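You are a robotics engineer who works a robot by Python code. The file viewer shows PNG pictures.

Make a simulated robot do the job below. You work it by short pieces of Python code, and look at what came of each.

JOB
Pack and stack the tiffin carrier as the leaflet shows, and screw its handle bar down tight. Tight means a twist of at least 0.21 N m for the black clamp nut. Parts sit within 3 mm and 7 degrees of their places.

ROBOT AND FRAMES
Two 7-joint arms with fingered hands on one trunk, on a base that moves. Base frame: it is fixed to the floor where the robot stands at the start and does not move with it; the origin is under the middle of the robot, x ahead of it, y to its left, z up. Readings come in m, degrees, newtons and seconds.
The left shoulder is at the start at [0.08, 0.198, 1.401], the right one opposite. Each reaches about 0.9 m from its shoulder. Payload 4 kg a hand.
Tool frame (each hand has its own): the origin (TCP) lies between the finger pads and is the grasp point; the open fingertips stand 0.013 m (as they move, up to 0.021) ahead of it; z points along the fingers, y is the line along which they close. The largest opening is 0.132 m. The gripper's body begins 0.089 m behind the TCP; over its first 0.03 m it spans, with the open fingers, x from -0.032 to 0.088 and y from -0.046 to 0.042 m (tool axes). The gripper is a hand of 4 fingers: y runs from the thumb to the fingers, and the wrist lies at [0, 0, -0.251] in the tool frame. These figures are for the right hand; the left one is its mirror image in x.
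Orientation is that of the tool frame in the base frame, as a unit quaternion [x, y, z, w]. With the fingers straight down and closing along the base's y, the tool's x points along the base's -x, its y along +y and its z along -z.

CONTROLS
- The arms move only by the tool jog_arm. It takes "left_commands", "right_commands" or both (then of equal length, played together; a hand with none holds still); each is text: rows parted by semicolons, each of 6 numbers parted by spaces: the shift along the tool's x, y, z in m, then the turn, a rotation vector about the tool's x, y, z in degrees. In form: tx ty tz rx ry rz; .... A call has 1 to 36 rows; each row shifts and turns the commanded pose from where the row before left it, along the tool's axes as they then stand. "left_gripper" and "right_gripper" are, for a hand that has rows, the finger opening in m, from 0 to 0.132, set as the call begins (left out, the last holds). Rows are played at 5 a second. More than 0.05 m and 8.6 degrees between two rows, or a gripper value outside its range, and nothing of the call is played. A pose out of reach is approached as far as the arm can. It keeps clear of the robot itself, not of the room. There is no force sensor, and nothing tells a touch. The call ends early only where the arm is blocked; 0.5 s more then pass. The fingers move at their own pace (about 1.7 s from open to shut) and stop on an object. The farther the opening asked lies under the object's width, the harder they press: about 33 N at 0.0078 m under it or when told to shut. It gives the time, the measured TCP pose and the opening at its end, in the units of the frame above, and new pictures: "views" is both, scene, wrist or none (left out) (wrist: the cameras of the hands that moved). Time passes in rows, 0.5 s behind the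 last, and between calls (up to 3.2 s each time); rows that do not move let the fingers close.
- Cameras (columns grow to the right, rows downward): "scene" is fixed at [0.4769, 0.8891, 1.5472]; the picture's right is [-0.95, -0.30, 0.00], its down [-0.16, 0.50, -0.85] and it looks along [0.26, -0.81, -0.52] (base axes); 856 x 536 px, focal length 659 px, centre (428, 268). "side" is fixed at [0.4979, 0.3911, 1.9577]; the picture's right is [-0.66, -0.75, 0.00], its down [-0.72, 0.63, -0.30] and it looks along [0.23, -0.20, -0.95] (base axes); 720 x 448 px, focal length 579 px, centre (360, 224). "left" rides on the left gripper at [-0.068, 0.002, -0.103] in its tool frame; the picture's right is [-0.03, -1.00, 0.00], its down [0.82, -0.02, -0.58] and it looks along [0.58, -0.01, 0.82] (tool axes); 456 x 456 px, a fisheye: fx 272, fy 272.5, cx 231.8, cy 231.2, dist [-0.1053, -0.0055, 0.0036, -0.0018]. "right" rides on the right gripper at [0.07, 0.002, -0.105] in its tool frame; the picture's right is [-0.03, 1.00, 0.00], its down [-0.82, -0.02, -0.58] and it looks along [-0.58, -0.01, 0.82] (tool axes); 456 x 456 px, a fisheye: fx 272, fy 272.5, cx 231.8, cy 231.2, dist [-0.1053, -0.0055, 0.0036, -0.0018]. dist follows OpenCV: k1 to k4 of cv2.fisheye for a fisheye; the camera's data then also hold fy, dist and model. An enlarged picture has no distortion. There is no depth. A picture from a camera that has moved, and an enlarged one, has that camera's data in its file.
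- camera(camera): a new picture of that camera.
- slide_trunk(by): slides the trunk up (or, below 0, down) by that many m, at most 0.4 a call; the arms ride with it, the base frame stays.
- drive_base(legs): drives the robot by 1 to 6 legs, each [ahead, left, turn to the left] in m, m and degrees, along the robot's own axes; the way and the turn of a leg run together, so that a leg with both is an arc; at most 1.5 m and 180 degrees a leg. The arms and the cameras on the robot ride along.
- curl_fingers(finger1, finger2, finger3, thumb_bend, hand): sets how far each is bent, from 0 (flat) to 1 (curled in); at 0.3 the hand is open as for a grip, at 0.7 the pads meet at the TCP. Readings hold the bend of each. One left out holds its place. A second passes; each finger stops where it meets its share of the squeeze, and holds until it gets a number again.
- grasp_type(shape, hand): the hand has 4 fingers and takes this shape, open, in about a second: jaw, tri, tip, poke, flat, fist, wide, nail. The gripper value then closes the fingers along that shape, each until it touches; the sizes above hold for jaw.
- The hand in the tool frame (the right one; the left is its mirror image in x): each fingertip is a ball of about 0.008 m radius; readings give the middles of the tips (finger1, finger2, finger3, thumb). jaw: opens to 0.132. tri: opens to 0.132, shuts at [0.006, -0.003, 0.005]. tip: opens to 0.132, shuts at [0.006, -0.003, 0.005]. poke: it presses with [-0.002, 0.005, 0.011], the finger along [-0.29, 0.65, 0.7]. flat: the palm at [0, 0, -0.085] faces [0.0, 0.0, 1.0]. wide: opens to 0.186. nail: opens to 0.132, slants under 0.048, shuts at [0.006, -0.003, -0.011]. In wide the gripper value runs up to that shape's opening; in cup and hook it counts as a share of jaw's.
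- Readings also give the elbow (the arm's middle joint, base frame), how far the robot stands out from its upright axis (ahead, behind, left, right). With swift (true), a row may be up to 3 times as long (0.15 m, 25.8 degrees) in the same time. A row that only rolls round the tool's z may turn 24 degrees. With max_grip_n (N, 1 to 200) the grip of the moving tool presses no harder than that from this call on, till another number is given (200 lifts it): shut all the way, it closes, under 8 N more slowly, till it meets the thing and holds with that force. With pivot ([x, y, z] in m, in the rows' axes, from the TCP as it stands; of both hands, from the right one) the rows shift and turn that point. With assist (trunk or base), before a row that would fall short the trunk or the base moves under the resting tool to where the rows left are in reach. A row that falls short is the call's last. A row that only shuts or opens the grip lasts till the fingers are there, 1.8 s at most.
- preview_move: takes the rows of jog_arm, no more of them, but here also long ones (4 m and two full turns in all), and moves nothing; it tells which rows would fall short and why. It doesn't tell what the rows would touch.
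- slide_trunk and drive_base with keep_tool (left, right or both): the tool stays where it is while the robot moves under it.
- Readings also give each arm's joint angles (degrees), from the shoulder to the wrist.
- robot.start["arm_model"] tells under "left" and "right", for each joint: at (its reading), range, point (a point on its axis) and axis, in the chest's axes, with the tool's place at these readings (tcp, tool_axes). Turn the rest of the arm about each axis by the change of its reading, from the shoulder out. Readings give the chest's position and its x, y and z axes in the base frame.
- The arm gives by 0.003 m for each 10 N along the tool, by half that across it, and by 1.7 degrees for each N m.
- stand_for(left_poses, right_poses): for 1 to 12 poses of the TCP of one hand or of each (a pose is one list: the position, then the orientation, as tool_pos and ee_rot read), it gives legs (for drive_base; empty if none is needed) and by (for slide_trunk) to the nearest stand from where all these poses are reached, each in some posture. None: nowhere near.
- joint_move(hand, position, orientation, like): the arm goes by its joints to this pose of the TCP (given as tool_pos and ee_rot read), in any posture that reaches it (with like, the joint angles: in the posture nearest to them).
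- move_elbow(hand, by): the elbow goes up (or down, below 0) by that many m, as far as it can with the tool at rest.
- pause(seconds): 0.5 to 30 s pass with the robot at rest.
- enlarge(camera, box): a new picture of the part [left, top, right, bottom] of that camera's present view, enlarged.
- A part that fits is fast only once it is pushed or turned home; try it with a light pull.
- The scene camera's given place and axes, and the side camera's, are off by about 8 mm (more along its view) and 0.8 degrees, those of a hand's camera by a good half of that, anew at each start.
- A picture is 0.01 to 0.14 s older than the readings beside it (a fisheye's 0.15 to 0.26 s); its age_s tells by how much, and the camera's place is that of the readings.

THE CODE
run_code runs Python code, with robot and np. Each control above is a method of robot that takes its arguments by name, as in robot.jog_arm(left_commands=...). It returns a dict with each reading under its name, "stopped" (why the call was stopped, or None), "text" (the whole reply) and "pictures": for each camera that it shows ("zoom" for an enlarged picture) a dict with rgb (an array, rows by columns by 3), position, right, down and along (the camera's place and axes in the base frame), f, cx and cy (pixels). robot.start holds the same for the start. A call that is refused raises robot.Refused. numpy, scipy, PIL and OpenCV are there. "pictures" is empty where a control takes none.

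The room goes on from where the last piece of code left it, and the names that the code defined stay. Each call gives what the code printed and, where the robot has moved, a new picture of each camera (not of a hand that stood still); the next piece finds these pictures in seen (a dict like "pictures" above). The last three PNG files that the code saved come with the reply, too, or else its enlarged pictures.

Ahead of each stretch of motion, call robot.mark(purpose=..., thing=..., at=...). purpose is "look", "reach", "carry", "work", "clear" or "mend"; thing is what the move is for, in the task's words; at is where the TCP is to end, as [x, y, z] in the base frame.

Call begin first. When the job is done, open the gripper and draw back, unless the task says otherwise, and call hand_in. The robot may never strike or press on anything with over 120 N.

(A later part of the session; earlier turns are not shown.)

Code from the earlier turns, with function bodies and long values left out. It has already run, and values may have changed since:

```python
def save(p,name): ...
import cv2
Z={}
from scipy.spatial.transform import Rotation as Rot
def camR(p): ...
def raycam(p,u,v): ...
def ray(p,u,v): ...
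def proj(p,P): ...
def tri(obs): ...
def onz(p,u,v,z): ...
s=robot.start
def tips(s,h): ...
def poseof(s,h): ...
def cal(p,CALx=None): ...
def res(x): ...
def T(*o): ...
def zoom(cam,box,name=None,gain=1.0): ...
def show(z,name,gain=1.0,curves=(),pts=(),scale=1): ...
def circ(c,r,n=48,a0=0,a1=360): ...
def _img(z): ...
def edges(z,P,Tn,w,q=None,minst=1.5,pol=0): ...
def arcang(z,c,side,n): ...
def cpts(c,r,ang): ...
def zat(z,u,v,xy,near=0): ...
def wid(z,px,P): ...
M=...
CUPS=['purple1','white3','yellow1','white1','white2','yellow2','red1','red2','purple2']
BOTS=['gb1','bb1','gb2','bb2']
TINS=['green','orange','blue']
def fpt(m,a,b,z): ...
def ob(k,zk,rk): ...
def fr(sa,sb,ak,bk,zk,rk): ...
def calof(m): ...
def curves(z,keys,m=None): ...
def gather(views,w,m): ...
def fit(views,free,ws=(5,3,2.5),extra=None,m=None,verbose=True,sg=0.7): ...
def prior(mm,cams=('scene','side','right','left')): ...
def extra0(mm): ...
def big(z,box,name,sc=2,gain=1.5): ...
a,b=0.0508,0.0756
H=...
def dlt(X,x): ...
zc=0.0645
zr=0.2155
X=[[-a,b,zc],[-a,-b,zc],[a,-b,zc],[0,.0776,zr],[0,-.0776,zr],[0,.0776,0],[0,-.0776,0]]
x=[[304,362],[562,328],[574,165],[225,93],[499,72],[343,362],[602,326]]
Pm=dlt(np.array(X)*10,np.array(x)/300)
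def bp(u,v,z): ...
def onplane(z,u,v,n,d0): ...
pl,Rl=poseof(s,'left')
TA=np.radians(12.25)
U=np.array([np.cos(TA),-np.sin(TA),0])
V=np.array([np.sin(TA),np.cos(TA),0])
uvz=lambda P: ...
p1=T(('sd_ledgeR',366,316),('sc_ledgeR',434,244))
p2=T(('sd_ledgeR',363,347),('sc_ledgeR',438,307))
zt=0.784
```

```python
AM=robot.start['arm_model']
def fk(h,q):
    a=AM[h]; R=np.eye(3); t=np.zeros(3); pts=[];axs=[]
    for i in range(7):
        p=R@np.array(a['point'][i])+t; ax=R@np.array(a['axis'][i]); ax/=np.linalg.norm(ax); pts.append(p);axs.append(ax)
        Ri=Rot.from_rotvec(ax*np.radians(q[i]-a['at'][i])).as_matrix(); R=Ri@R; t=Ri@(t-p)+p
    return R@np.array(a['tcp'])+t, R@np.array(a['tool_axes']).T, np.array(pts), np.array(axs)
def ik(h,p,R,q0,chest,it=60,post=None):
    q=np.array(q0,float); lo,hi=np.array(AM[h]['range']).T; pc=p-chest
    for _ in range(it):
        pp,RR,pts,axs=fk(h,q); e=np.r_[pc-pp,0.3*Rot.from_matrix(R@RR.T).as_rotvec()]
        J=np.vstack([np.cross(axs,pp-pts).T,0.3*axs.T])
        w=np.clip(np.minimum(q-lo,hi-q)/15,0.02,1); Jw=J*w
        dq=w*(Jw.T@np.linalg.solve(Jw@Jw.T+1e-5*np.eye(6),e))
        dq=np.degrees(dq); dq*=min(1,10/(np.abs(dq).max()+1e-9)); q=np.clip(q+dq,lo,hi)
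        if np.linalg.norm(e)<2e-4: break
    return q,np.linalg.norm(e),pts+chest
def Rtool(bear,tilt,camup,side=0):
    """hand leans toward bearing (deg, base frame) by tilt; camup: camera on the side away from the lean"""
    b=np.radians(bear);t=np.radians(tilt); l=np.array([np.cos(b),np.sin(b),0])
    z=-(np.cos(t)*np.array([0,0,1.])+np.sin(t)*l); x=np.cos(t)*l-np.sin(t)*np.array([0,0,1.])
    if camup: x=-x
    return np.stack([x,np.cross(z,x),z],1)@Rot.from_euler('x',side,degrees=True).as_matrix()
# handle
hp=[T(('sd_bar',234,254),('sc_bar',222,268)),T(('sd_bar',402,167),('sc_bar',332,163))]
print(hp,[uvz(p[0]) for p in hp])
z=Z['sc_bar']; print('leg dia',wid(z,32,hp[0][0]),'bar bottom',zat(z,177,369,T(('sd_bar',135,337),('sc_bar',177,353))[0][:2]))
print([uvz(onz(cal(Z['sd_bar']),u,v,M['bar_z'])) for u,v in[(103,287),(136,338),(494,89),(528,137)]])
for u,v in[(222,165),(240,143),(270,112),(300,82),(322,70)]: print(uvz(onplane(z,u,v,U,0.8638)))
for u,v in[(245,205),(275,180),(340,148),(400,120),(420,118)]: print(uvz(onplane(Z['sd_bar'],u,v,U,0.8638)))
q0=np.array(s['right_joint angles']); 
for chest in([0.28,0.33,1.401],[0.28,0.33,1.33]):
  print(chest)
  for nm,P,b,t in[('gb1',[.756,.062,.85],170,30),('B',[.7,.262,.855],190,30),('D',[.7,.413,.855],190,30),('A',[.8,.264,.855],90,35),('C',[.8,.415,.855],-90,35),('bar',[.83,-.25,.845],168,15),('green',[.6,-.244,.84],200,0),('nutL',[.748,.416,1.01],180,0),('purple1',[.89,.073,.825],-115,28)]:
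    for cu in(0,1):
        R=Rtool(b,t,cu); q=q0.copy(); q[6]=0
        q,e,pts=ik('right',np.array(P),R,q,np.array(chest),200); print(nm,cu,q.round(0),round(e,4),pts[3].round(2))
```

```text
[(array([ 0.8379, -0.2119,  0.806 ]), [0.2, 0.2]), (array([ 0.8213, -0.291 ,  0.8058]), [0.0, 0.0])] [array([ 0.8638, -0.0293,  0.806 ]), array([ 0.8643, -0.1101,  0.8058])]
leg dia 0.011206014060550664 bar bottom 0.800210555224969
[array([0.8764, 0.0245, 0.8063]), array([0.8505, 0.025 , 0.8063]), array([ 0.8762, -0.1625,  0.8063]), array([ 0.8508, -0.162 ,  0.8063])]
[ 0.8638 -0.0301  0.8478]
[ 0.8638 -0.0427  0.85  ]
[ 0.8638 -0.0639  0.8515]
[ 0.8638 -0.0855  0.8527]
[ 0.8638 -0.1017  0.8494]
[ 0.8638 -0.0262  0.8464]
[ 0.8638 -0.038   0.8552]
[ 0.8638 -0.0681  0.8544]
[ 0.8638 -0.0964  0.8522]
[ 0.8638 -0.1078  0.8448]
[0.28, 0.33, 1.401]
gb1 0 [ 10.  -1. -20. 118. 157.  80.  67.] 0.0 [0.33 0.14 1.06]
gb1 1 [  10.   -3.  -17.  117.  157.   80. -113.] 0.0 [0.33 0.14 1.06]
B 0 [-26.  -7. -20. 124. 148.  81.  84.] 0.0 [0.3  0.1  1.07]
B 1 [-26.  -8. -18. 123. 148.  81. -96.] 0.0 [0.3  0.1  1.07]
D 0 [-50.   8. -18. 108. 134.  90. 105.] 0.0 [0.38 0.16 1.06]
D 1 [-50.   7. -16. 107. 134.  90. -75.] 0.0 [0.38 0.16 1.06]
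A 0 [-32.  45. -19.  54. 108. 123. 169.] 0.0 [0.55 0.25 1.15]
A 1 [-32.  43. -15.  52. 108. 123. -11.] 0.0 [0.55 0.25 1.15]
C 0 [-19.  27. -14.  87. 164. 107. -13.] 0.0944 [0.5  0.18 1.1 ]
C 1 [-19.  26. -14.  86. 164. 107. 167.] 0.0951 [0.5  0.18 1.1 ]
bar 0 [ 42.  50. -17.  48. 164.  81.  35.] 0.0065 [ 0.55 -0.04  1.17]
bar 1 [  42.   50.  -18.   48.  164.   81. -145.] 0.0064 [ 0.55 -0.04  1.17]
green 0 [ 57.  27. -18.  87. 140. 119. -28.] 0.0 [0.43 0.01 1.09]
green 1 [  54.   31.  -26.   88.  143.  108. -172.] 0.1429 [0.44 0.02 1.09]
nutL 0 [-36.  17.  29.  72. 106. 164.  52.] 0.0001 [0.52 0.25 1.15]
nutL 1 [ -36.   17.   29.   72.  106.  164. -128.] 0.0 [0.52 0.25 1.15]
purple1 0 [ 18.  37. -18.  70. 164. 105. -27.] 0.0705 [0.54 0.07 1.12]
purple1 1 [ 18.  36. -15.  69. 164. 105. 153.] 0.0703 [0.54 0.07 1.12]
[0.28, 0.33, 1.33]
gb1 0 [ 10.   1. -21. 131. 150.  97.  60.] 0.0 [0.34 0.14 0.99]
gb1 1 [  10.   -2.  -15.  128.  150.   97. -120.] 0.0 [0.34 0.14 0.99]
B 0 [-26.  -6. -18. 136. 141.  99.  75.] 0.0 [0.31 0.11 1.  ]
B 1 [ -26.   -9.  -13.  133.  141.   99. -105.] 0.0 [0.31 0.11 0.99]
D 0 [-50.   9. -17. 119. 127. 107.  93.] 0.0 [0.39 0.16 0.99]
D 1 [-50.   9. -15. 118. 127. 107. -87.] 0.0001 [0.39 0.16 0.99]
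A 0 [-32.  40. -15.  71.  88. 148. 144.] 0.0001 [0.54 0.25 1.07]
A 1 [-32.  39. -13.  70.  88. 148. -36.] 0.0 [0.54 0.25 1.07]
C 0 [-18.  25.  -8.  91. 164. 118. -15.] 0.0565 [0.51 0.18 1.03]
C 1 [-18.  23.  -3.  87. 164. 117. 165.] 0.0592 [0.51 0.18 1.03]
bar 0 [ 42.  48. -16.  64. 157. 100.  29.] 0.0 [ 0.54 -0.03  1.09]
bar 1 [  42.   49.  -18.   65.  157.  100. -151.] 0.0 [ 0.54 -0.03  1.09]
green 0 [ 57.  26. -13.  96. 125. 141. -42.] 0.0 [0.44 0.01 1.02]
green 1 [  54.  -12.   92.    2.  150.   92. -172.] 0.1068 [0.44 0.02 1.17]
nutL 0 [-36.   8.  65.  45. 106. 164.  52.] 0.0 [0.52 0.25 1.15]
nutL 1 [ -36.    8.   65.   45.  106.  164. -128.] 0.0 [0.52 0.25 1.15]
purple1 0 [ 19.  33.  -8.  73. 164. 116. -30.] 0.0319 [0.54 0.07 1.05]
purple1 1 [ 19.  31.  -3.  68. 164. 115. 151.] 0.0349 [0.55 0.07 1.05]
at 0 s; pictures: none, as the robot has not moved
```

```python
def boxpts(lo,hi,st=0.008):
    g=[np.linspace(a,b,max(2,int(np.ceil((b-a)/st))+1)) for a,b in zip(lo,hi)]
    P=np.stack(np.meshgrid(*g,indexing='ij'),-1).reshape(-1,3)
    return P[np.any(np.isclose(P,lo)|np.isclose(P,hi),1)]
def _body():
    S=[]
    for lo,hi,r in[((-.026,-.038,-.135),(.028,.038,-.097),.008),((-.045,-.014,-.14),(-.03,.014,-.11),.002),((.064,-.012,-.145),(.091,.012,-.106),.002),((.03,-.004,-.14),(.064,.004,-.12),.003)]:
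        P=boxpts(lo,hi); S.append(np.c_[P,np.full(len(P),r)])
    S.append(np.array([[0,0,z,.036] for z in np.arange(-.14,-.2,-.01)]+[[0,0,-.21,.046],[0,0,-.251,.058]]))
    return np.vstack(S)
BODY=_body()
def fingerline(w):
    y=w/2+0.008; zt=0.005+0.008*max(0,1-((y-0.04)/0.033)**2)
    return np.array([[y,zt,.008],[0.036,-0.09,.011]])
def fingers(w,w2=None,skip=None):
    """w: opening of pair at +x, w2: of pair at -x; skip: sign of the pair whose lowest 12 mm are left out"""
    S=[]
    for sx,ww in((1,w),(-1,w if w2 is None else w2)):
        L=fingerline(ww); d=np.r_[0,np.cumsum(np.linalg.norm(np.diff(L[:,:2],axis=0),axis=1))]
        t=np.arange(0,d[-1],0.004); 
        if skip==sx: t=t[t>0.012]
        y,z,r=[np.interp(t,d,L[:,i]) for i in range(3)]
        for sy in(1,-1): S.append(np.c_[0*y+sx*0.018,sy*y,z,r])
    return np.vstack(S)
def sd_cyl(P,c,r,z0,z1,ri=None):
    rr=np.hypot(P[:,0]-c[0],P[:,1]-c[1]); dr=rr-r if ri is None else np.abs(rr-(r+ri)/2)-(r-ri)/2
    dz=np.abs(P[:,2]-(z0+z1)/2)-(z1-z0)/2
    return np.minimum(np.maximum(dr,dz),0)+np.hypot(np.maximum(dr,0),np.maximum(dz,0))
def sd_box(P,lo,hi):
    Q=np.c_[P@U,P@V,P[:,2]]; d=np.abs(Q-(np.array(lo)+hi)/2)-(np.array(hi)-lo)/2
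    return np.minimum(d.max(1),0)+np.linalg.norm(np.maximum(d,0),axis=1)
POS={}   # parts that have been moved: bottom centre
def where(k): return POS[k] if k in POS else np.array([M[k+'_x'],M[k+'_y'],M['ztray']])
def env(skip=(),pos=None):
    W=lambda k:(pos or {}).get(k,where(k)); dz=M['ztray']-0.7898
    E={'wall':lambda P:0.9-P@U,'ledge':lambda P:sd_box(P,(.775,.206,1.087+dz),(.9,.633,1.105+dz)),
       'leaflet':lambda P:np.maximum(sd_box(P,(.775,.21,1.1),(.9,.63,1.42)),(0.78+(P[:,2]-1.1)*0.24-P@U)*0.97),
       'table':lambda P:sd_box(P,(.55,-.25,.7),(.9,.69,M['ztray']))}
    for n,sb in(('R',-1),('L',1)): E['rod'+n]=lambda P,c=fpt(M,0,sb*M['rod_d'],0):np.minimum(sd_cyl(P,c,.0065,.78,M['rod_zs']),sd_cyl(P,c,.004,.78,M['stud_z']))
    for k in CUPS: E[k]=lambda P,c=W(k):np.minimum(sd_cyl(P,c,.0252,c[2],c[2]+.025),sd_cyl(P,c,.0079,c[2],c[2]+.040))
    for k in BOTS: E[k]=lambda P,c=W(k):np.minimum(sd_cyl(P,c,.0104,c[2],c[2]+.053),sd_cyl(P,c,.0079,c[2],c[2]+.0645))
    for k in TINS: E[k]=lambda P,c=W(k):sd_cyl(P,c,.0613,c[2],c[2]+.0572,.058)
    for k in('nut1','nut2'): E[k]=lambda P,c=W(k):sd_cyl(P,c,.014,c[2],c[2]+.011)
    E['lidk']=lambda P,c=W('lidk'):np.minimum(sd_cyl(P,c,.061,c[2],c[2]+.005),sd_cyl(P,c,.012,c[2],c[2]+.02))
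    if 'bar' not in POS: E['bar']=lambda P:np.minimum(sd_box(P,(.851,-.162,.79),(.877,.025,.807)),sd_box(P,(.858,-.116,.79),(.87,-.023,.858)))
    return {k:v for k,v in E.items() if k not in skip}
def clear(p,R,S,E,n=1):
    P=p+S[:,:3]@R.T; d=sorted((float((f(P)-S[:,3]).min()),k) for k,f in E.items())
    return d[0] if n==1 else [(round(a*1000,1),k) for a,k in d[:n]]
def sock(n): 
    sa,sb={'A':(1,-1),'B':(-1,-1),'C':(1,1),'D':(-1,1)}[n]; return fpt(M,sa*M['sock_a'],sb*M['sock_b'],M['sock_z']-0.015)
S=np.vstack([BODY,fingers(0.030)]); chest=np.array([0.28,0.33,1.35])
def scan(P,E,S,tilts,pair,cu,chest,bears=range(-180,180,15),thr=0.006,gz=0.008):
    for t in tilts:
        out=[]
        for b in bears:
            R=Rtool(b,t,cu); sx=(1 if cu else -1)*(1 if pair=='up' else -1); p=P-R@np.array([sx*.018,0,gz]); c=clear(p,R,S,E)
            if c[0]>thr:
                ok=None
                for j7 in(-100,100):
                    q=np.array([0,20,-10,100,140,110,j7]); q,e,_=ik('right',p,R,q,chest,80)
                    if e<0.001: ok=q;break
                out.append(f"{b}:{c[0]*1000:.0f}"+(f"({ok[4]:.0f},{ok[5]:.0f},{ok[6]:.0f})" if ok is not None else "x"))
        print('  tilt',t,' '.join(out))
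for cu in(0,1):
  for n in'ABCD':
    print('socket',n,'camup',cu); scan(sock(n)+[0,0,.059],env(),S,(15,25,35),'low',cu,chest)
```

```text
socket A camup 0
  tilt 15 
  tilt 25 
  tilt 35 
socket B camup 0
  tilt 15 -180:12(129,127,67)
  tilt 25 -180:13(133,110,80)
  tilt 35 -180:15(134,93,93) 165:7(120,104,106)
socket C camup 0
  tilt 15 
  tilt 25 
  tilt 35 
socket D camup 0
  tilt 15 -180:11(125,126,87)
  tilt 25 -180:12(123,115,96)
  tilt 35 -180:14(119,105,107) -165:8(132,95,94)
socket A camup 1
  tilt 15 
  tilt 25 
  tilt 35 
socket B camup 1
  tilt 15 
  tilt 25 
  tilt 35 -180:15(134,93,-87) 165:7(120,104,-74)
socket C camup 1
  tilt 15 
  tilt 25 
  tilt 35 
socket D camup 1
  tilt 15 
  tilt 25 
  tilt 35 -180:14(119,105,-73) -165:8(132,95,-86)
at 0 s; pictures: none, as the robot has not moved
```

```python
S=np.vstack([BODY,fingers(0.027)]);E=env(skip=CUPS+TINS+BOTS+['nut1','nut2','lidk','bar'])
for n in 'AC':
  for pair in('low','up'):
    for cu in(0,1):
      print('socket',n,pair,'camup',cu); scan(sock(n)+[0,0,.059],E,S,(0,10,20,30,45,55),pair,cu,chest,bears=range(-180,180,10),thr=0.004)
```

```text
socket A low camup 0
  tilt 0 
  tilt 10 
  tilt 20 
  tilt 30 
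  tilt 45 80:8(90,143,163) 90:5(84,144,151)
  tilt 55 -100:6x -90:9x -80:10x -70:7x 50:5x 60:7x 70:10x 80:11x
socket A low camup 1
  tilt 0 
  tilt 10 
  tilt 20 
  tilt 30 
  tilt 45 80:8(90,143,-17) 90:5(84,144,-29)
  tilt 55 -100:6x -90:9x -80:10x -70:7x 50:5x 60:7x 70:10x 80:11x
socket A up camup 0
  tilt 0 
  tilt 10 
  tilt 20 90:12(107,140,149) 100:6(108,138,141)
  tilt 30 90:14(100,139,154)
  tilt 45 -110:5x -100:10x -90:5x -80:5x -70:5x 50:5x 60:5x 70:8x 80:15x
  tilt 55 -180:9(130,54,120) -170:5(152,44,99) -110:6x -100:10x -90:13x -80:15x 50:11x 60:19x 70:16x 80:15x
socket A up camup 1
  tilt 0 
  tilt 10 
  tilt 20 90:12(107,140,-31) 100:8(108,138,-39)
  tilt 30 90:14(100,139,-26)
  tilt 45 -110:5x -100:10x -90:5x -80:5x -70:5x 50:5x 60:5x 70:8x 80:15x
  tilt 55 -110:6x -100:10x -90:13x -80:15x 50:11x 60:19x 70:16x 80:15x
socket C low camup 0
  tilt 0 -150:6(138,122,51) -140:14(138,122,41) -130:7(138,122,31) 130:9(136,126,126) 140:9(136,125,117)
  tilt 10 
  tilt 20 
  tilt 30 60:5x 70:5x 80:4x
  tilt 45 50:4x 60:7x 70:9x 80:9x 90:7x 100:4x
  tilt 55 -80:11x -70:10x -60:8x 40:5x 50:6x 60:8x 70:10x 80:11x 90:9x 100:6x
socket C low camup 1
  tilt 0 -180:7(138,123,-101) -170:8(138,122,-110) -160:10(138,122,-120) -150:11(138,122,-129) -140:14(138,122,-139) -130:9(138,122,-149) 120:5(135,127,-44) 130:11(136,126,-54) 140:9(136,125,-63) 150:8(137,124,-72) 160:7(137,124,-82) 170:7(137,123,-91)
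  tilt 10 
  tilt 20 
  tilt 30 60:5x 70:5x 80:4x
  tilt 45 50:4x 60:7x 70:9x 80:9x 90:7x 100:4x
  tilt 55 -80:11x -70:10x -60:8x 40:5x 50:6x 60:8x 70:10x 80:11x 90:9x 100:6x
socket C up camup 0
  tilt 0 -60:5(135,127,-44) -50:11(136,126,-54) -40:9(136,125,-63) -30:8(137,124,-72) -20:7(137,124,-82) -10:7(137,123,-91) 0:7(138,123,-101) 10:8(138,122,-110) 20:10(138,122,-120) 30:11(138,122,-129) 40:14(138,122,-139) 50:9(138,122,-149)
  tilt 10 60:5(135,120,-156) 70:14(133,121,-166) 80:7x
  tilt 20 60:8x 70:16x 80:14x 90:11x 100:6(122,121,171)
  tilt 30 50:16x 60:18x 70:16x 80:15x 90:12x 100:9x
  tilt 45 -80:5x -70:5x -60:5x 30:4x 40:24x 50:21x 60:18x 70:16x 80:15x 90:13x 100:10x 110:6x
  tilt 55 -180:10(112,72,135) -80:15x -70:16x 40:13x 50:20x 60:18x 70:16x 80:15x 90:14x 100:11x 110:7x
socket C up camup 1
  tilt 0 -50:9(136,126,126) -40:9(136,125,117) 30:6(138,122,51) 40:14(138,122,41) 50:7(138,122,31)
  tilt 10 60:5(135,120,24) 70:12(133,121,14) 80:6(131,123,4)
  tilt 20 -100:7x 60:8x 70:16x 80:14x 90:11(127,115,4) 100:6(122,121,-9)
  tilt 30 50:16x 60:18x 70:16x 80:15x 90:12x 100:9x
  tilt 45 -80:5x -70:5x -60:5x 30:4x 40:24x 50:21x 60:18x 70:16x 80:15x 90:13x 100:10x 110:6x
  tilt 55 -80:15x -70:16x 40:13x 50:20x 60:18x 70:16x 80:15x 90:14x 100:11x 110:7x
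at 0 s; pictures: none, as the robot has not moved
```

```python
chest=np.array([0.30,0.38,1.32])
for n in 'ABCD':
    print('socket',n); scan(sock(n)+[0,0,.059],E,S,(20,),'up',1,chest,bears=range(-180,180,10),thr=0.008)
S2=np.vstack([BODY,fingers(0.032)])
for k in BOTS:
    print(k); scan(where(k)+[0,0,.059],env(skip=[k]),S2,(20,),'up',1,chest,bears=range(-180,180,10),thr=0.005)
for nm,P,b,t in[('bar',[.83,-.25,.85],168,15),('green',[.6,-.244,.84],200,0)]:
    q,e,pts=ik('right',np.array(P),Rtool(b,t,0),[0,20,-10,100,140,110,0],chest,200); print(nm,q.round(0),e)
```

```text
socket A
  tilt 20 90:12(90,159,-54) 100:8(94,154,-59)
socket B
  tilt 20 -180:13(132,121,-113) -170:12(137,119,-125) -160:10(142,120,-139) -150:12(146,122,-153) -140:15(148,126,-167) -130:19(163,103,-172) -120:19(147,137,163) -110:16(144,144,148) -100:14(139,151,132) -90:11(131,161,115) 90:12(86,164,-52) 100:15(85,164,-62) 110:17(83,164,-72) 120:19(88,158,-77) 130:18(97,150,-79) 140:14(104,142,-82) 150:11(111,136,-88) 160:11(118,130,-94) 170:12(125,125,-103)
socket C
  tilt 20 70:16(110,146,-5) 80:14(106,147,-15) 90:11(104,147,-25)
socket D
  tilt 20 -180:13(118,130,-95) -170:12(124,126,-103) -160:11(130,123,-113) -150:11(136,121,-124) -140:13(140,121,-136) -130:17(144,122,-149) -120:20(147,125,-163) -110:17(154,119,-172) -100:15(148,134,170) -90:12(147,139,156) -80:8(144,144,142) 90:10(90,164,-33) 100:14(88,164,-43) 110:16(86,164,-53) 120:18(84,164,-63) 130:20(89,159,-68) 140:15(95,152,-71) 150:12(100,146,-76) 160:10(106,140,-81) 170:11(112,135,-87)
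gb1
  tilt 20 -180:20(146,122,-153) -170:16(148,125,-167) -160:8(161,106,-172) -110:11(134,157,109) -100:6(127,164,93) 90:11(99,147,-70) 100:14(104,141,-76) 110:18(110,136,-82) 120:23(116,131,-89) 130:25(121,127,-97) 140:23(127,123,-106) 150:21(133,121,-116) 160:20(138,119,-128) 170:20(143,120,-140)
bb1
  tilt 20 -180:20(148,124,-165) -170:16(158,113,-172) -160:9(149,132,168) -110:11(130,160,98) -100:5(125,164,84) -40:11(110,164,28) -30:7(107,164,19) 90:7(104,141,-74) 140:12(132,121,-115) 150:19(138,119,-126) 160:20(142,120,-139) 170:19(146,121,-151)
gb2
  tilt 20 -160:5(149,135,159) -40:11(107,164,21) -30:6(104,164,12) 10:8(92,164,-25) 90:7(110,135,-78) 140:12(137,119,-124) 150:6(142,119,-136)
bb2
  tilt 20 10:9(98,156,-24) 20:8(97,154,-33)
bar [ 47.  52. -15.  57. 158.  99.  24.] 2.16126532931714e-05
green [ 63.  30. -10.  87. 127. 138. -45.] 2.9641919979175505e-05
at 0 s; pictures: none, as the robot has not moved
```

```python
from scipy.interpolate import BSpline
def Rof(st):
    yaw=np.radians(st[3]); x=np.array([np.cos(yaw),np.sin(yaw),0]); z=np.array([0,0,-1.]); R0=np.stack([x,np.cross(z,x),z],1)
    return Rot.from_rotvec(np.radians([-st[5],st[4],0])).as_matrix()@R0
def stof(p,R,yaw0):
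    u=-R[:,2]; t=np.arctan2(np.hypot(u[0],u[1]),u[2]); l=u[:2]/(np.hypot(u[0],u[1])+1e-12)*np.degrees(t)
    R0=Rot.from_rotvec(np.radians([-l[1],l[0],0])).as_matrix().T@R; y=np.degrees(np.arctan2(R0[1,0],R0[0,0]))
    return np.r_[p,y+360*round((yaw0-y)/360),l]
def St(P,yaw,bear=0,tilt=0,g=(0,0,0)):
    st=np.r_[0,0,0,yaw,tilt*np.cos(np.radians(bear)),tilt*np.sin(np.radians(bear))].astype(float); st[:3]=np.array(P)-Rof(st)@np.array(g,float); return st
def up(st,dz,dx=0,dy=0): return st+np.array([dx,dy,dz,0,0,0])
def spline(cp,n=600):
    cp=np.array(cp,float); k=min(2,len(cp)-1); kn=np.r_[[0]*k,np.linspace(0,1,len(cp)-k+1),[1]*k]
    return BSpline(kn,cp,k)(np.linspace(0,1,n))
def timing(D,v0=0.01,v1=0.006,vmax=0.042,wmax=8.0,k0=0.6,k1=0.35,nrows=None):
    dp=np.linalg.norm(np.diff(D[:,:3],axis=0),axis=1); dw=np.linalg.norm(np.diff(D[:,3:],axis=0),axis=1)
    e=np.maximum(dp,dw*0.004); sc=np.cumsum(e)-e/2; tot=e.sum()
    cap=np.minimum(np.minimum(v0+k0*sc,v1+k1*(tot-sc)),1)
    c=np.r_[0,np.cumsum(np.maximum(np.maximum(e/cap,dp/vmax),dw/wmax))+1e-9*np.arange(1,len(e)+1)]
    n=nrows or max(1,int(np.ceil(c[-1]))); tt=np.linspace(0,c[-1],n+1)
    return np.stack([np.interp(tt,c,D[:,i]) for i in range(6)],1)
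def rowsof(Ss):
    out=[]
    for a,b in zip(Ss[:-1],Ss[1:]):
        Ra,Rb=Rof(a),Rof(b); out.append(np.r_[Ra.T@(b[:3]-a[:3]),np.degrees(Rot.from_matrix(Ra.T@Rb).as_rotvec())])
    return np.array(out)
def txt(rows): return '; '.join(' '.join(f'{v:.6f}' for v in r) for r in rows)
def meas(r,h='right'): return np.array(r[h+'_tool_pos']),Rot.from_quat(r[h+'_ee_rot']).as_matrix()
CUR=stof(*meas(s),180); CURL=stof(*meas(s,'left'),180); print(CUR,CURL)
G_UP=np.array([0.018,0,0.008])
BASE=np.array([0.30,0.38,0.0]); DZ=-0.07
pre=St(where('gb1')+[0,0,.059+.07],310,130,20,G_UP); prerel=up(pre,-DZ,-BASE[0],-BASE[1]); print(pre,prerel)
SR=timing(spline([CUR,prerel]),v1=0.012,k1=.6); SL=timing(spline([CURL,np.array([0.15,0.33,0.87,255,0,0])]),v1=0.012,k1=.6,nrows=len(SR)-1)
print(len(SR),np.abs(rowsof(SR)).max(0))
print(robot.preview_move(left_commands=txt(rowsof(SL)),right_commands=txt(rowsof(SR)))['text'])
E=env()
print(min(clear(st[:3],Rof(st),np.vstack([BODY,fingers(.13)]),E) for st in SR))
print([clear(st[:3],Rof(st),S2,E) for st in spline([prerel,up(pre,-DZ),pre],7)],clear(pre[:3]+[0,0,-DZ],Rof(pre),S2,E))
```

```text
[  0.3793  -0.0876   1.0522 180.      -0.      -0.    ] [  0.3392   0.1895   1.0004 180.      -0.       0.1146]
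[  0.7438   0.0768   0.9201 310.     -12.8558  15.3209] [  0.4438  -0.3032   0.9901 310.     -12.8558  15.3209]
19 [0.0122 0.0134 0.0072 1.2038 1.1652 7.8305]
left hand would fall short: row 5, 6, 7, 8, 9, 10, 11, 12, 13, 14, 15, 16, 17, 18 (row 5: the arm would meet the robot's body; short by 0.005 m and 1.0 degrees; another posture of the arm reaches the last pose; with assist the robot looks for a place from which the rows are in reach)
right hand would fall short: row 18 (row 18: the arm would meet the robot's body; short by 0.007 m and 4.0 degrees; another posture of the arm reaches the last pose; with assist the robot looks for a place from which the rows are in reach)
left fingertips at the last pose, as now bent (base frame): [[0.082, 0.367, 0.866], [0.073, 0.333, 0.865], [0.216, 0.294, 0.866], [0.225, 0.329, 0.866]]
right fingertips at the last pose, as now bent (base frame): [[0.397, -0.366, 0.992], [0.375, -0.34, 0.979], [0.489, -0.245, 0.979], [0.511, -0.271, 0.992]]
(0.13390084698048732, 'green')
[(0.14799230365383023, 'green'), (0.12148060896661089, 'orange'), (0.11102889250970563, 'orange'), (0.10338390427634125, 'ledge'), (0.05732313859996839, 'ledge'), (0.025545644098591225, 'ledge'), (0.025476278614709726, 'ledge')] (0.02215222434521543, 'ledge')
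at 0 s; pictures: scene, side
```

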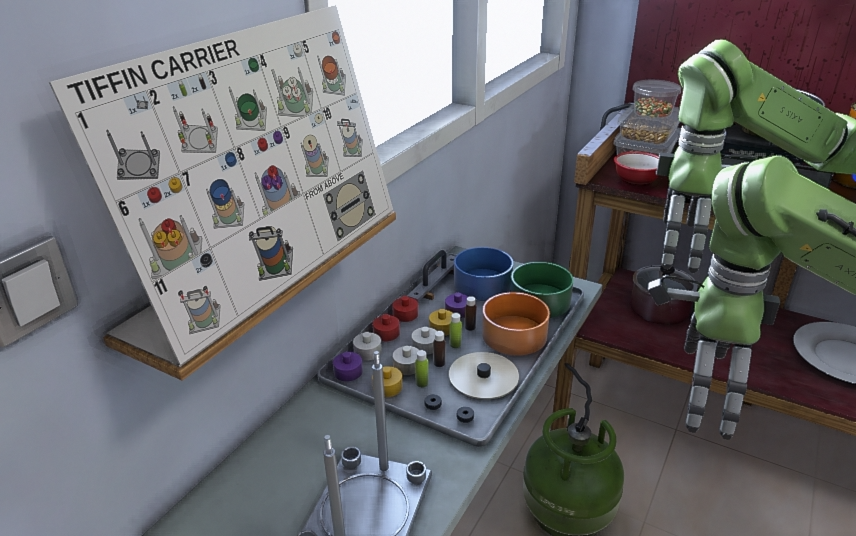

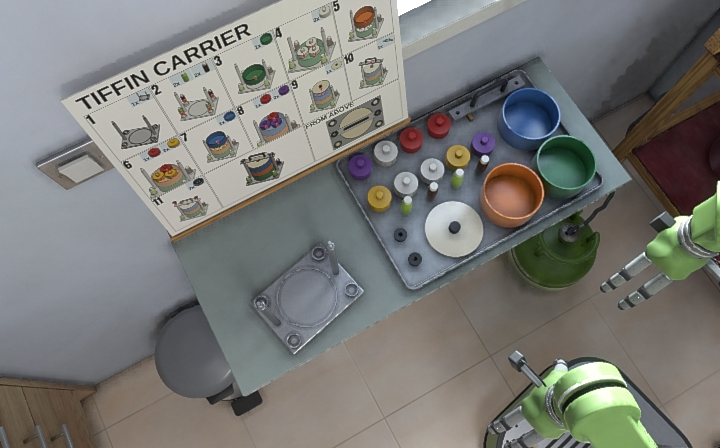

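```python
def pv(cps,h='right',n=12):
    Ss=spline(cps,n+1); t=robot.preview_move(**{h+'_commands':txt(rowsof(Ss))})['text']; return t.split('\n')[0][:260]
for tg in([0.25,0.42,0.92,230,0,0],[0.2,0.5,1.0,250,0,0],[0.3,0.4,1.0,215,0,0],[0.2,0.3,0.7,230,0,0],[0.25,0.25,0.75,200,0,0],[0.12,0.3,0.6,240,0,0]):
    print(tg,pv([CURL,np.array(tg)],'left'))
tests={'gb1':St(where('gb1')+[0,0,.059],310,130,20,G_UP),'B':St(sock('B')+[0,0,.059],310,130,20,G_UP),'A':St(sock('A')+[0,0,.059],270,90,20,G_UP),
'C':St(sock('C')+[0,0,.059],220,0,0,G_UP),'nut2':St(where('nut2')+[0,0,.009],180),'green':St(where('green')+[0,0,.05],215),'bar':St([.83,-.25,.85],260,168,15),'tin3':St(fpt(M,0,0,.96),240),'nutR':St(fpt(M,0,-.078,1.01),180)}
for B in([0.25,0.33,-0.10],[0.22,0.33,-0.12],[0.28,0.33,-0.07]):
    print(B)
    for k,st in tests.items():
        print('  ',k,pv([CUR,up(st,-B[2],-B[0],-B[1])]))
```

```text
[0.25, 0.42, 0.92, 230, 0, 0] left hand would fall short: row 2, 3, 4, 5, 6, 7, 8, 9, 10, 11, 12 (row 2: the arm would meet the robot's body; short by 0.007 m and 1.0 degrees; another posture of the arm reaches the last pose; with assist the robot looks for a place from which the rows are 
[0.2, 0.5, 1.0, 250, 0, 0] left hand would fall short: row 2, 3, 4, 5, 6, 7, 8, 9, 10, 11, 12 (row 2: the arm would meet the robot's body; short by 0.021 m and 4.0 degrees; another posture of the arm reaches the last pose; with assist the robot looks for a place from which the rows are 
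[0.3, 0.4, 1.0, 215, 0, 0] left hand would fall short: row 3, 4, 5, 6, 7, 8, 9, 10, 11, 12 (row 3: the arm would meet the robot's body; short by 0.018 m and 3.0 degrees; another posture of the arm reaches the last pose; with assist the robot looks for a place from which the rows are in 
[0.2, 0.3, 0.7, 230, 0, 0] left hand would fall short: row 4, 7, 8, 9, 10, 11, 12 (row 4: the arm would meet the robot's body; short by 0.017 m and 2.0 degrees; no clear posture reaches the last pose from here; it does with the base 0.1 m ahead and 0.0 to the left; it does with the tool
[0.25, 0.25, 0.75, 200, 0, 0] left hand would fall short: row 9, 10, 11, 12 (row 9: the arm would meet the robot's body; short by 0.015 m and 1.0 degrees; no clear posture reaches the last pose from here; it does with the base 0.071 m ahead and 0.071 to the left; it does with the tool turn
[0.12, 0.3, 0.6, 240, 0, 0] left hand would fall short: row 4, 5, 6, 7, 8, 9, 10, 11, 12 (row 4: the arm would meet the robot's body; short by 0.033 m and 4.0 degrees; another posture of the arm reaches the last pose; with assist the robot looks for a place from which the rows are in rea
[0.25, 0.33, -0.1]
   gb1 every row is in reach
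   B every row is in reach
   A every row is in reach
   C every row is in reach
   nut2 every row is in reach
   green right hand would fall short: row 4, 5, 6, 7, 8, 9, 10, 11, 12 (row 4: the arm would meet the robot's body; short by 0.022 m and 2.0 degrees; another posture of the arm reaches the last pose; with assist the robot looks for a place from which the rows are in re
   bar every row is in reach
   tin3 every row is in reach
   nutR every row is in reach
[0.22, 0.33, -0.12]
   gb1 every row is in reach
   B every row is in reach
   A every row is in reach
   C every row is in reach
   nut2 every row is in reach
   green right hand would fall short: row 4, 5, 6, 7, 8, 9, 10, 11, 12 (row 4: the arm would meet the robot's body; short by 0.019 m and 1.0 degrees; another posture of the arm reaches the last pose; with assist the robot looks for a place from which the rows are in re
   bar every row is in reach
   tin3 every row is in reach
   nutR every row is in reach
[0.28, 0.33, -0.07]
   gb1 every row is in reach
   B every row is in reach
   A every row is in reach
   C every row is in reach
   nut2 every row is in reach
   green right hand would fall short: row 4, 5, 6, 7, 8, 9, 10, 11, 12 (row 4: the arm would meet the robot's body; short by 0.024 m and 2.0 degrees; another posture of the arm reaches the last pose; with assist the robot looks for a place from which the rows are in re
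   bar every row is in reach
   tin3 every row is in reach
   nutR every row is in reach
at 0 s; pictures: scene, side
```

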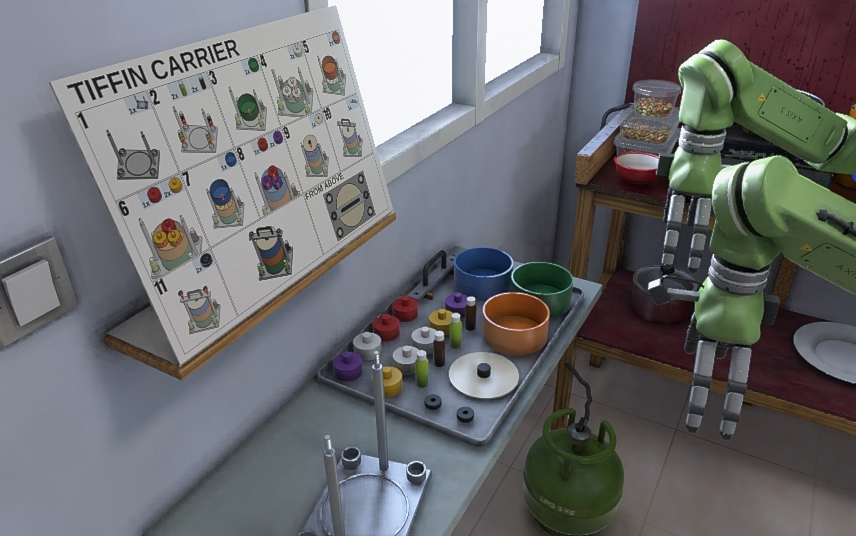

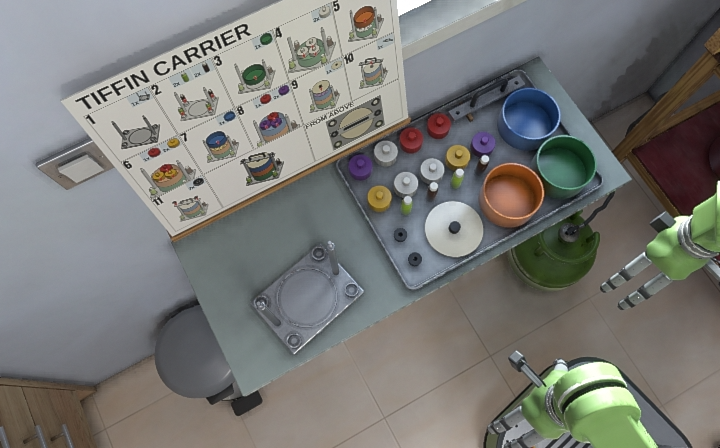

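```python
A_=np.array
for cps in([[0.27,0.2,0.78,200,0,0]],[[0.34,0.19,0.8,190,0,0],[0.28,0.36,0.8,225,0,0]],[[0.42,0.22,0.92,190,0,0],[0.38,0.42,0.88,220,0,0],[0.24,0.5,0.88,245,0,0]],[[0.28,0.19,0.78,225,0,0]],[[0.3,0.28,0.8,225,0,0]],[[0.40,0.2,0.85,190,0,0],[0.27,0.44,0.85,235,0,0]]):
    print(cps,pv([CURL]+[A_(c) for c in cps],'left',18))
```

```text
[[0.27, 0.2, 0.78, 200, 0, 0]] every row is in reach
[[0.34, 0.19, 0.8, 190, 0, 0], [0.28, 0.36, 0.8, 225, 0, 0]] every row is in reach
[[0.42, 0.22, 0.92, 190, 0, 0], [0.38, 0.42, 0.88, 220, 0, 0], [0.24, 0.5, 0.88, 245, 0, 0]] every row is in reach
[[0.28, 0.19, 0.78, 225, 0, 0]] every row is in reach
[[0.3, 0.28, 0.8, 225, 0, 0]] every row is in reach
[[0.4, 0.2, 0.85, 190, 0, 0], [0.27, 0.44, 0.85, 235, 0, 0]] every row is in reach
at 0 s; pictures: scene, side
```

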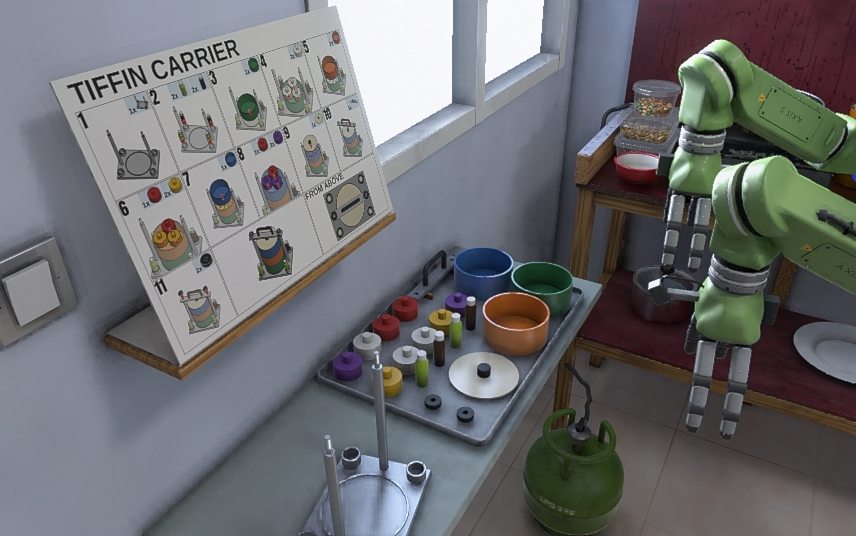

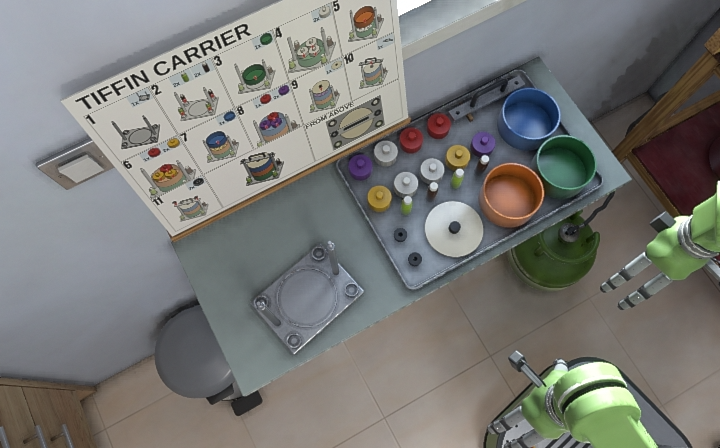

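```python
BASE=np.array([0.25,0.33,0.0]); DZ=-0.09
pre=St(where('gb1')+[-0.015,0,.059+.06],310,130,20,G_UP); prerel=up(pre,-DZ,-BASE[0],-BASE[1])
SR=timing(spline([CUR,prerel]),v1=0.012,k1=.6); SL=timing(spline([CURL,np.array([0.27,0.26,0.78,245,0,0])]),v1=0.012,k1=.6,nrows=len(SR)-1)
t=robot.preview_move(left_commands=txt(rowsof(SL)),right_commands=txt(rowsof(SR)))['text']; print(t)
assert 'short' not in t
robot.mark(purpose='reach',thing='green bottle',at=[float(v) for v in pre[:3]])
r=robot.grasp_type(shape='tip',hand='right'); print(r['right_fingertips'],r['right_bend'])
r=robot.jog_arm(left_commands=txt(rowsof(SL)),right_commands=txt(rowsof(SR)),right_gripper=0.032); print(r['text'])
```

```text
every row is in reach
left fingertips at the last pose, as now bent (base frame): [[0.209, 0.309, 0.776], [0.194, 0.276, 0.776], [0.328, 0.214, 0.776], [0.343, 0.246, 0.776]]
right fingertips at the last pose, as now bent (base frame): [[0.432, -0.316, 1.001], [0.41, -0.29, 0.989], [0.524, -0.195, 0.989], [0.546, -0.22, 1.002]]
[[0.0185, 0.0736, 0.0043], [-0.0177, 0.0739, 0.0058], [-0.0188, -0.0741, 0.0042], [0.0183, -0.0744, 0.0056]] [0.3, 0.3, 0.3, 0.3]
time: 3.8
left_tool_pos: [0.3028, 0.2265, 0.8888]
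left_ee_rot: [-0.286, 0.958, 0.0, -0.002]
left_gripper_width: 0.1317
left_shape: jaw
left_bend: [0.3, 0.3, 0.3, 0.3]
left_fingertips: [[-0.0176, 0.0741, 0.0057], [0.0178, 0.0746, 0.0053], [0.0183, -0.0742, 0.0052], [-0.0181, -0.0743, 0.0051]]
left_joint angles: [7.2, -45.7, 46.4, 100.5, 135.1, 126.7, -109.0]
left_elbow: [0.0014, 0.1865, 1.1138]
right_tool_pos: [0.4281, -0.1715, 1.0241]
right_ee_rot: [-0.546, 0.833, -0.085, 0.01]
right_gripper_width: 0.0306
right_shape: tip
right_bend: [0.61, 0.61, 0.61, 0.61]
right_fingertips: [[0.0182, 0.0234, 0.0067], [-0.0183, 0.0221, 0.0061], [-0.0181, -0.0235, 0.0053], [0.0176, -0.0233, 0.0046]]
right_joint angles: [-10.4, -44.4, 90.5, 66.1, 119.6, 136.5, -20.6]
right_elbow: [0.1061, -0.1913, 1.1936]
left joints allow a turn about the tool's z of: [30.0, -290.0]
right joints allow a turn about the tool's z of: [210.0, -150.0]
trunk travel left (down, up): [-0.811, 0.029]
robot x, y, heading: [0.0009, -0.0002, -0.3]
stands out: [0.491, 0.275, 0.31, 0.28]
chest position: [0.0017, -0.0002, 1.4011]
chest axes: [[1.0, 0.0, -0.0007], [0.0, 1.0, -0.0001], [0.0007, 0.0001, 1.0]]
stopped in row 11 (left hand): the arm was blocked (arm near the robot's body); the commanded pose is now the measured one
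at 4 s; pictures: scene, right, left, side
```

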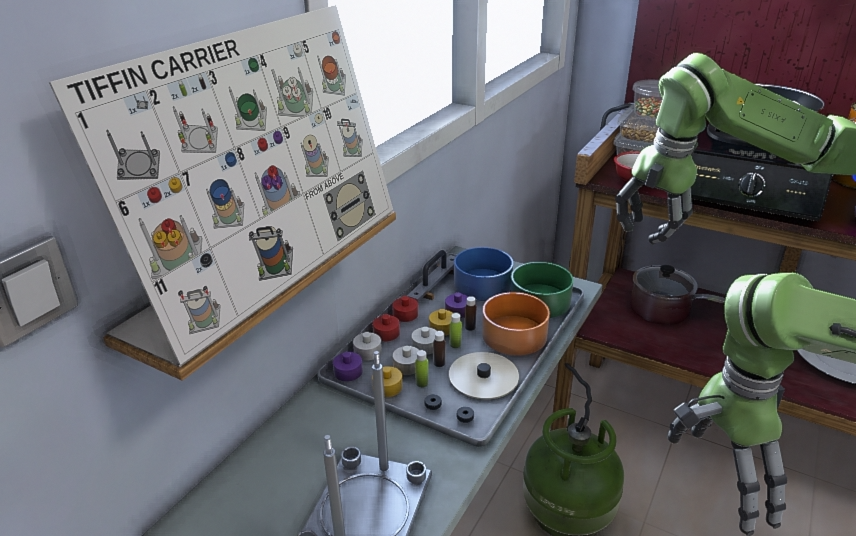

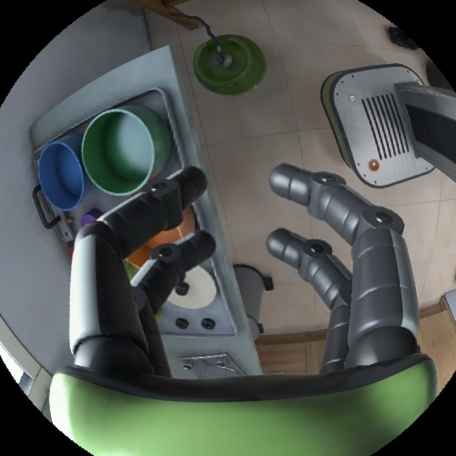

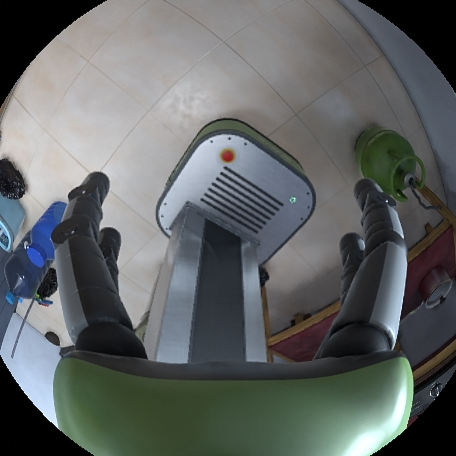

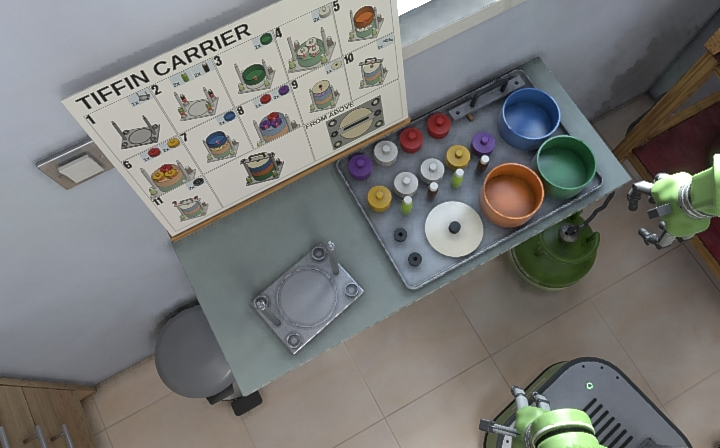

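```python
LAST=r
def zoom(cam,box,name=None,gain=1.0):
    r=robot.enlarge(camera=cam,box=[int(round(b)) for b in box]); z=dict(r['pictures']['zoom']); z['cam']=cam
    z['tool']=meas(LAST,'left' if cam=='left' else 'right'); z['tips']=np.array(LAST['right_fingertips'])
    if name: show(z,name,gain)
    return z
Z['h1s']=zoom('scene',[590,130,730,250],'a.png',1.5)
Z['h1d']=zoom('side',[610,165,720,255],'b.png',1.5)
Z['h1r']=zoom('right',[60,100,420,400],'c.png',1.5)
tp=tips(r,'right')
for k in('h1s','h1d','h1r'): print(k,proj(cal(Z[k]),tp))
```

```text
h1s [[438.6264 452.2629]
 [392.2163 491.1943]
 [284.0622 436.9469]
 [328.9829 396.7174]]
h1d [[433.029  306.0832]
 [330.6826 335.2579]
 [281.9009 208.894 ]
 [381.9911 177.0058]]
h1r [[250.1716 152.8991]
 [243.3267 197.7965]
 [183.1681 199.1956]
 [178.0868 156.6808]]
at 4 s; pictures: a.png, b.png, c.png
```

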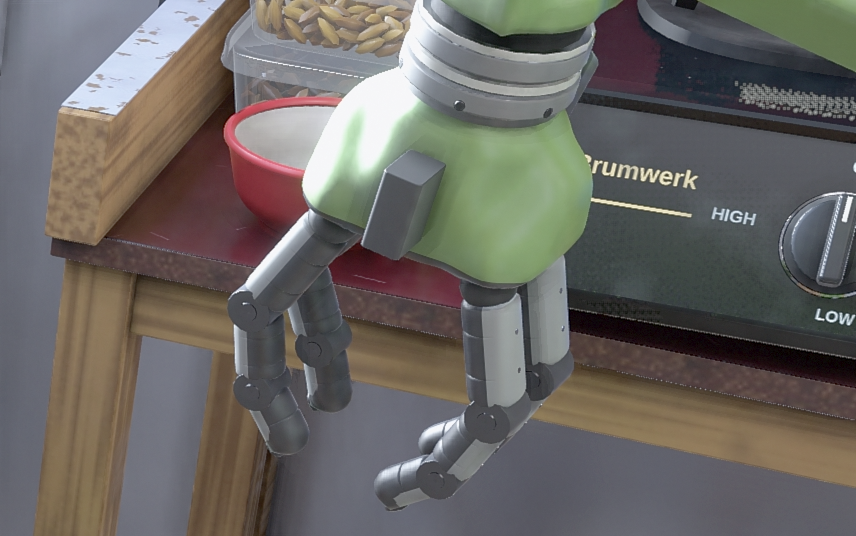

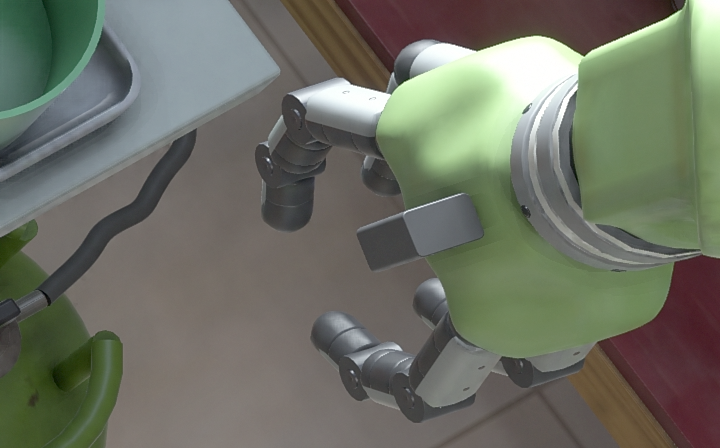

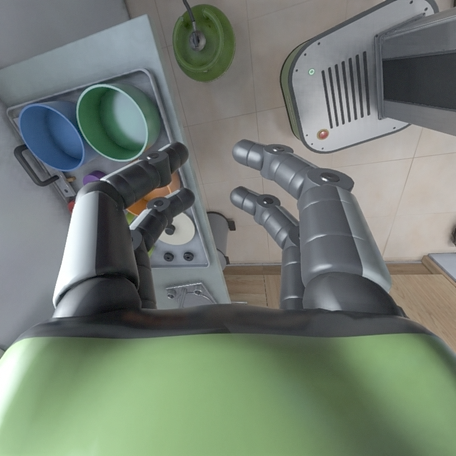

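```python
def ontool(z,u,v,x):
    p,R=z['tool']; return R.T@(onplane(z,u,v,R[:,0],R[:,0]@p+x)-p)
for nm,a_,u,v,x in[('f2 pip','h1s',486,423,-.027),('f2 dip','h1s',436,480,-.026),('f2 tip','h1s',394,487,-.018),('f2 base','h1s',490,285,-.018),('f3 pip','h1s',241,309,-.027),('f3 dip','h1s',246,392,-.026),('f3 tip','h1s',288,433,-.018),('f3 base','h1s',335,228,-.018),
 ('f3 pip','h1d',292,113,-.027),('f3 dip','h1d',264,162,-.026),('f3 tip','h1d',287,207,-.018),('f2 tip','h1d',334,333,-.018),('f2 dip','h1d',352,380,-.026),('f2 pip','h1d',408,398,-.027),
 ('f1 pip','h1r',331,178,.027),('f1 dip','h1r',279,150,.026),('f1 tip','h1r',247,153,.018),('th tip','h1r',175,155,.018),('th dip','h1r',152,158,.026)]:
    print(nm,a_,ontool(Z[a_],u,v,x))
print('tip dia',wid(Z['h1s'],41,tp[1]),'mid',wid(Z['h1s'],47,tp[1]),'prox',wid(Z['h1s'],58,tp[1]))
CUR=stof(*meas(r),250);CURL=stof(*meas(r,'left'),210);print(CUR,CURL)
for cps in([[0.30,0.227,0.75,240,0,0]],[[0.33,0.23,0.78,230,0,0],[0.30,0.32,0.72,250,0,0]],[[0.36,0.25,0.8,230,0,0],[0.27,0.40,0.76,255,0,0]]):
    print(cps,pv([CURL]+[A_(c) for c in cps],'left',12))
    q=np.array(r['left_joint angles'])
    for st in spline([CURL]+[A_(c) for c in cps],6):
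        q,e,pts=ik('left',st[:3],Rof(st),q,np.array(r['chest position'])); print('   ',q.round(0),pts[2].round(3),pts[3].round(3))
```

```text
f2 pip h1s [-0.027   0.0482 -0.0442]
f2 dip h1s [-0.026   0.038  -0.0122]
f2 tip h1s [-0.018   0.0221  0.0043]
f2 base h1s [-0.018   0.0307 -0.0907]
f3 pip h1s [-0.027  -0.0506 -0.0446]
f3 dip h1s [-0.026  -0.04   -0.0113]
f3 tip h1s [-0.018  -0.0225  0.003 ]
f3 base h1s [-0.018  -0.0285 -0.0866]
f3 pip h1d [-0.027  -0.0504 -0.0455]
f3 dip h1d [-0.026  -0.0397 -0.0122]
f3 tip h1d [-0.018  -0.0235  0.0015]
f2 tip h1d [-0.018   0.0217  0.0039]
f2 dip h1d [-0.026   0.0379 -0.0127]
f2 pip h1d [-0.027   0.0478 -0.0462]
f1 pip h1r [ 0.027   0.0481 -0.0386]
f1 dip h1r [ 0.026   0.0362 -0.007 ]
f1 tip h1r [0.018  0.0214 0.0071]
th tip h1r [ 0.018  -0.0255  0.0064]
th dip h1r [ 0.026  -0.0342 -0.0139]
tip dia 0.015351555442335404 mid 0.017598124531457655 prox 0.02171683452818179
[  0.4281  -0.1715   1.0241 246.4867  -6.3078   7.5298] [  0.3028   0.2265   0.8888 213.2448   0.2197   0.0656]
[[0.3, 0.227, 0.75, 240, 0, 0]] every row is in reach
    [   8.  -46.   46.  100.  135.  127. -109.] [-0.038  0.181  1.284] [0.    0.186 1.116]
    [   8.  -43.   41.   99.  139.  121. -100.] [-0.032  0.182  1.278] [-0.002  0.186  1.109]
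    [  8. -40.  36.  97. 142. 115. -92.] [-0.026  0.183  1.272] [-0.002  0.186  1.102]
    [  8. -37.  32.  95. 145. 109. -83.] [-0.02   0.184  1.268] [-0.     0.186  1.097]
    [  8. -34.  28.  92. 148. 103. -75.] [-0.013  0.184  1.263] [0.003 0.187 1.092]
    [  8. -31.  24.  88. 151.  97. -67.] [-0.006  0.185  1.258] [0.008 0.187 1.087]
[[0.33, 0.23, 0.78, 230, 0, 0], [0.3, 0.32, 0.72, 250, 0, 0]] every row is in reach
    [   8.  -46.   46.  100.  135.  127. -109.] [-0.038  0.181  1.284] [0.    0.186 1.116]
    [  8. -40.  39.  97. 140. 118. -98.] [-0.025  0.181  1.272] [0.008 0.186 1.104]
    [ 11. -35.  33.  92. 144. 110. -90.] [-0.014  0.179  1.264] [0.016 0.184 1.095]
    [ 15. -31.  28.  88. 148. 103. -83.] [-0.003  0.174  1.257] [0.025 0.182 1.088]
    [ 22. -27.  25.  83. 151.  97. -79.] [0.009 0.169 1.252] [0.035 0.179 1.083]
    [ 29. -23.  21.  78. 153.  91. -76.] [0.022 0.165 1.247] [0.049 0.179 1.078]
[[0.36, 0.25, 0.8, 230, 0, 0], [0.27, 0.4, 0.76, 255, 0, 0]] every row is in reach
    [   8.  -46.   46.  100.  135.  127. -109.] [-0.038  0.181  1.284] [0.    0.186 1.116]
    [  10.  -39.   41.   95.  139.  120. -101.] [-0.023  0.178  1.27 ] [0.018 0.186 1.104]
    [ 16. -34.  36.  91. 142. 114. -95.] [-0.01   0.172  1.262] [0.03  0.183 1.096]
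    [ 23. -31.  32.  88. 145. 109. -92.] [0.002 0.163 1.257] [0.039 0.179 1.09 ]
    [ 34. -28.  30.  84. 147. 104. -91.] [0.015 0.153 1.253] [0.05  0.176 1.086]
    [ 47. -24.  27.  80. 149. 100. -93.] [0.034 0.147 1.248] [0.066 0.181 1.082]
at 4 s; pictures: scene, side
```

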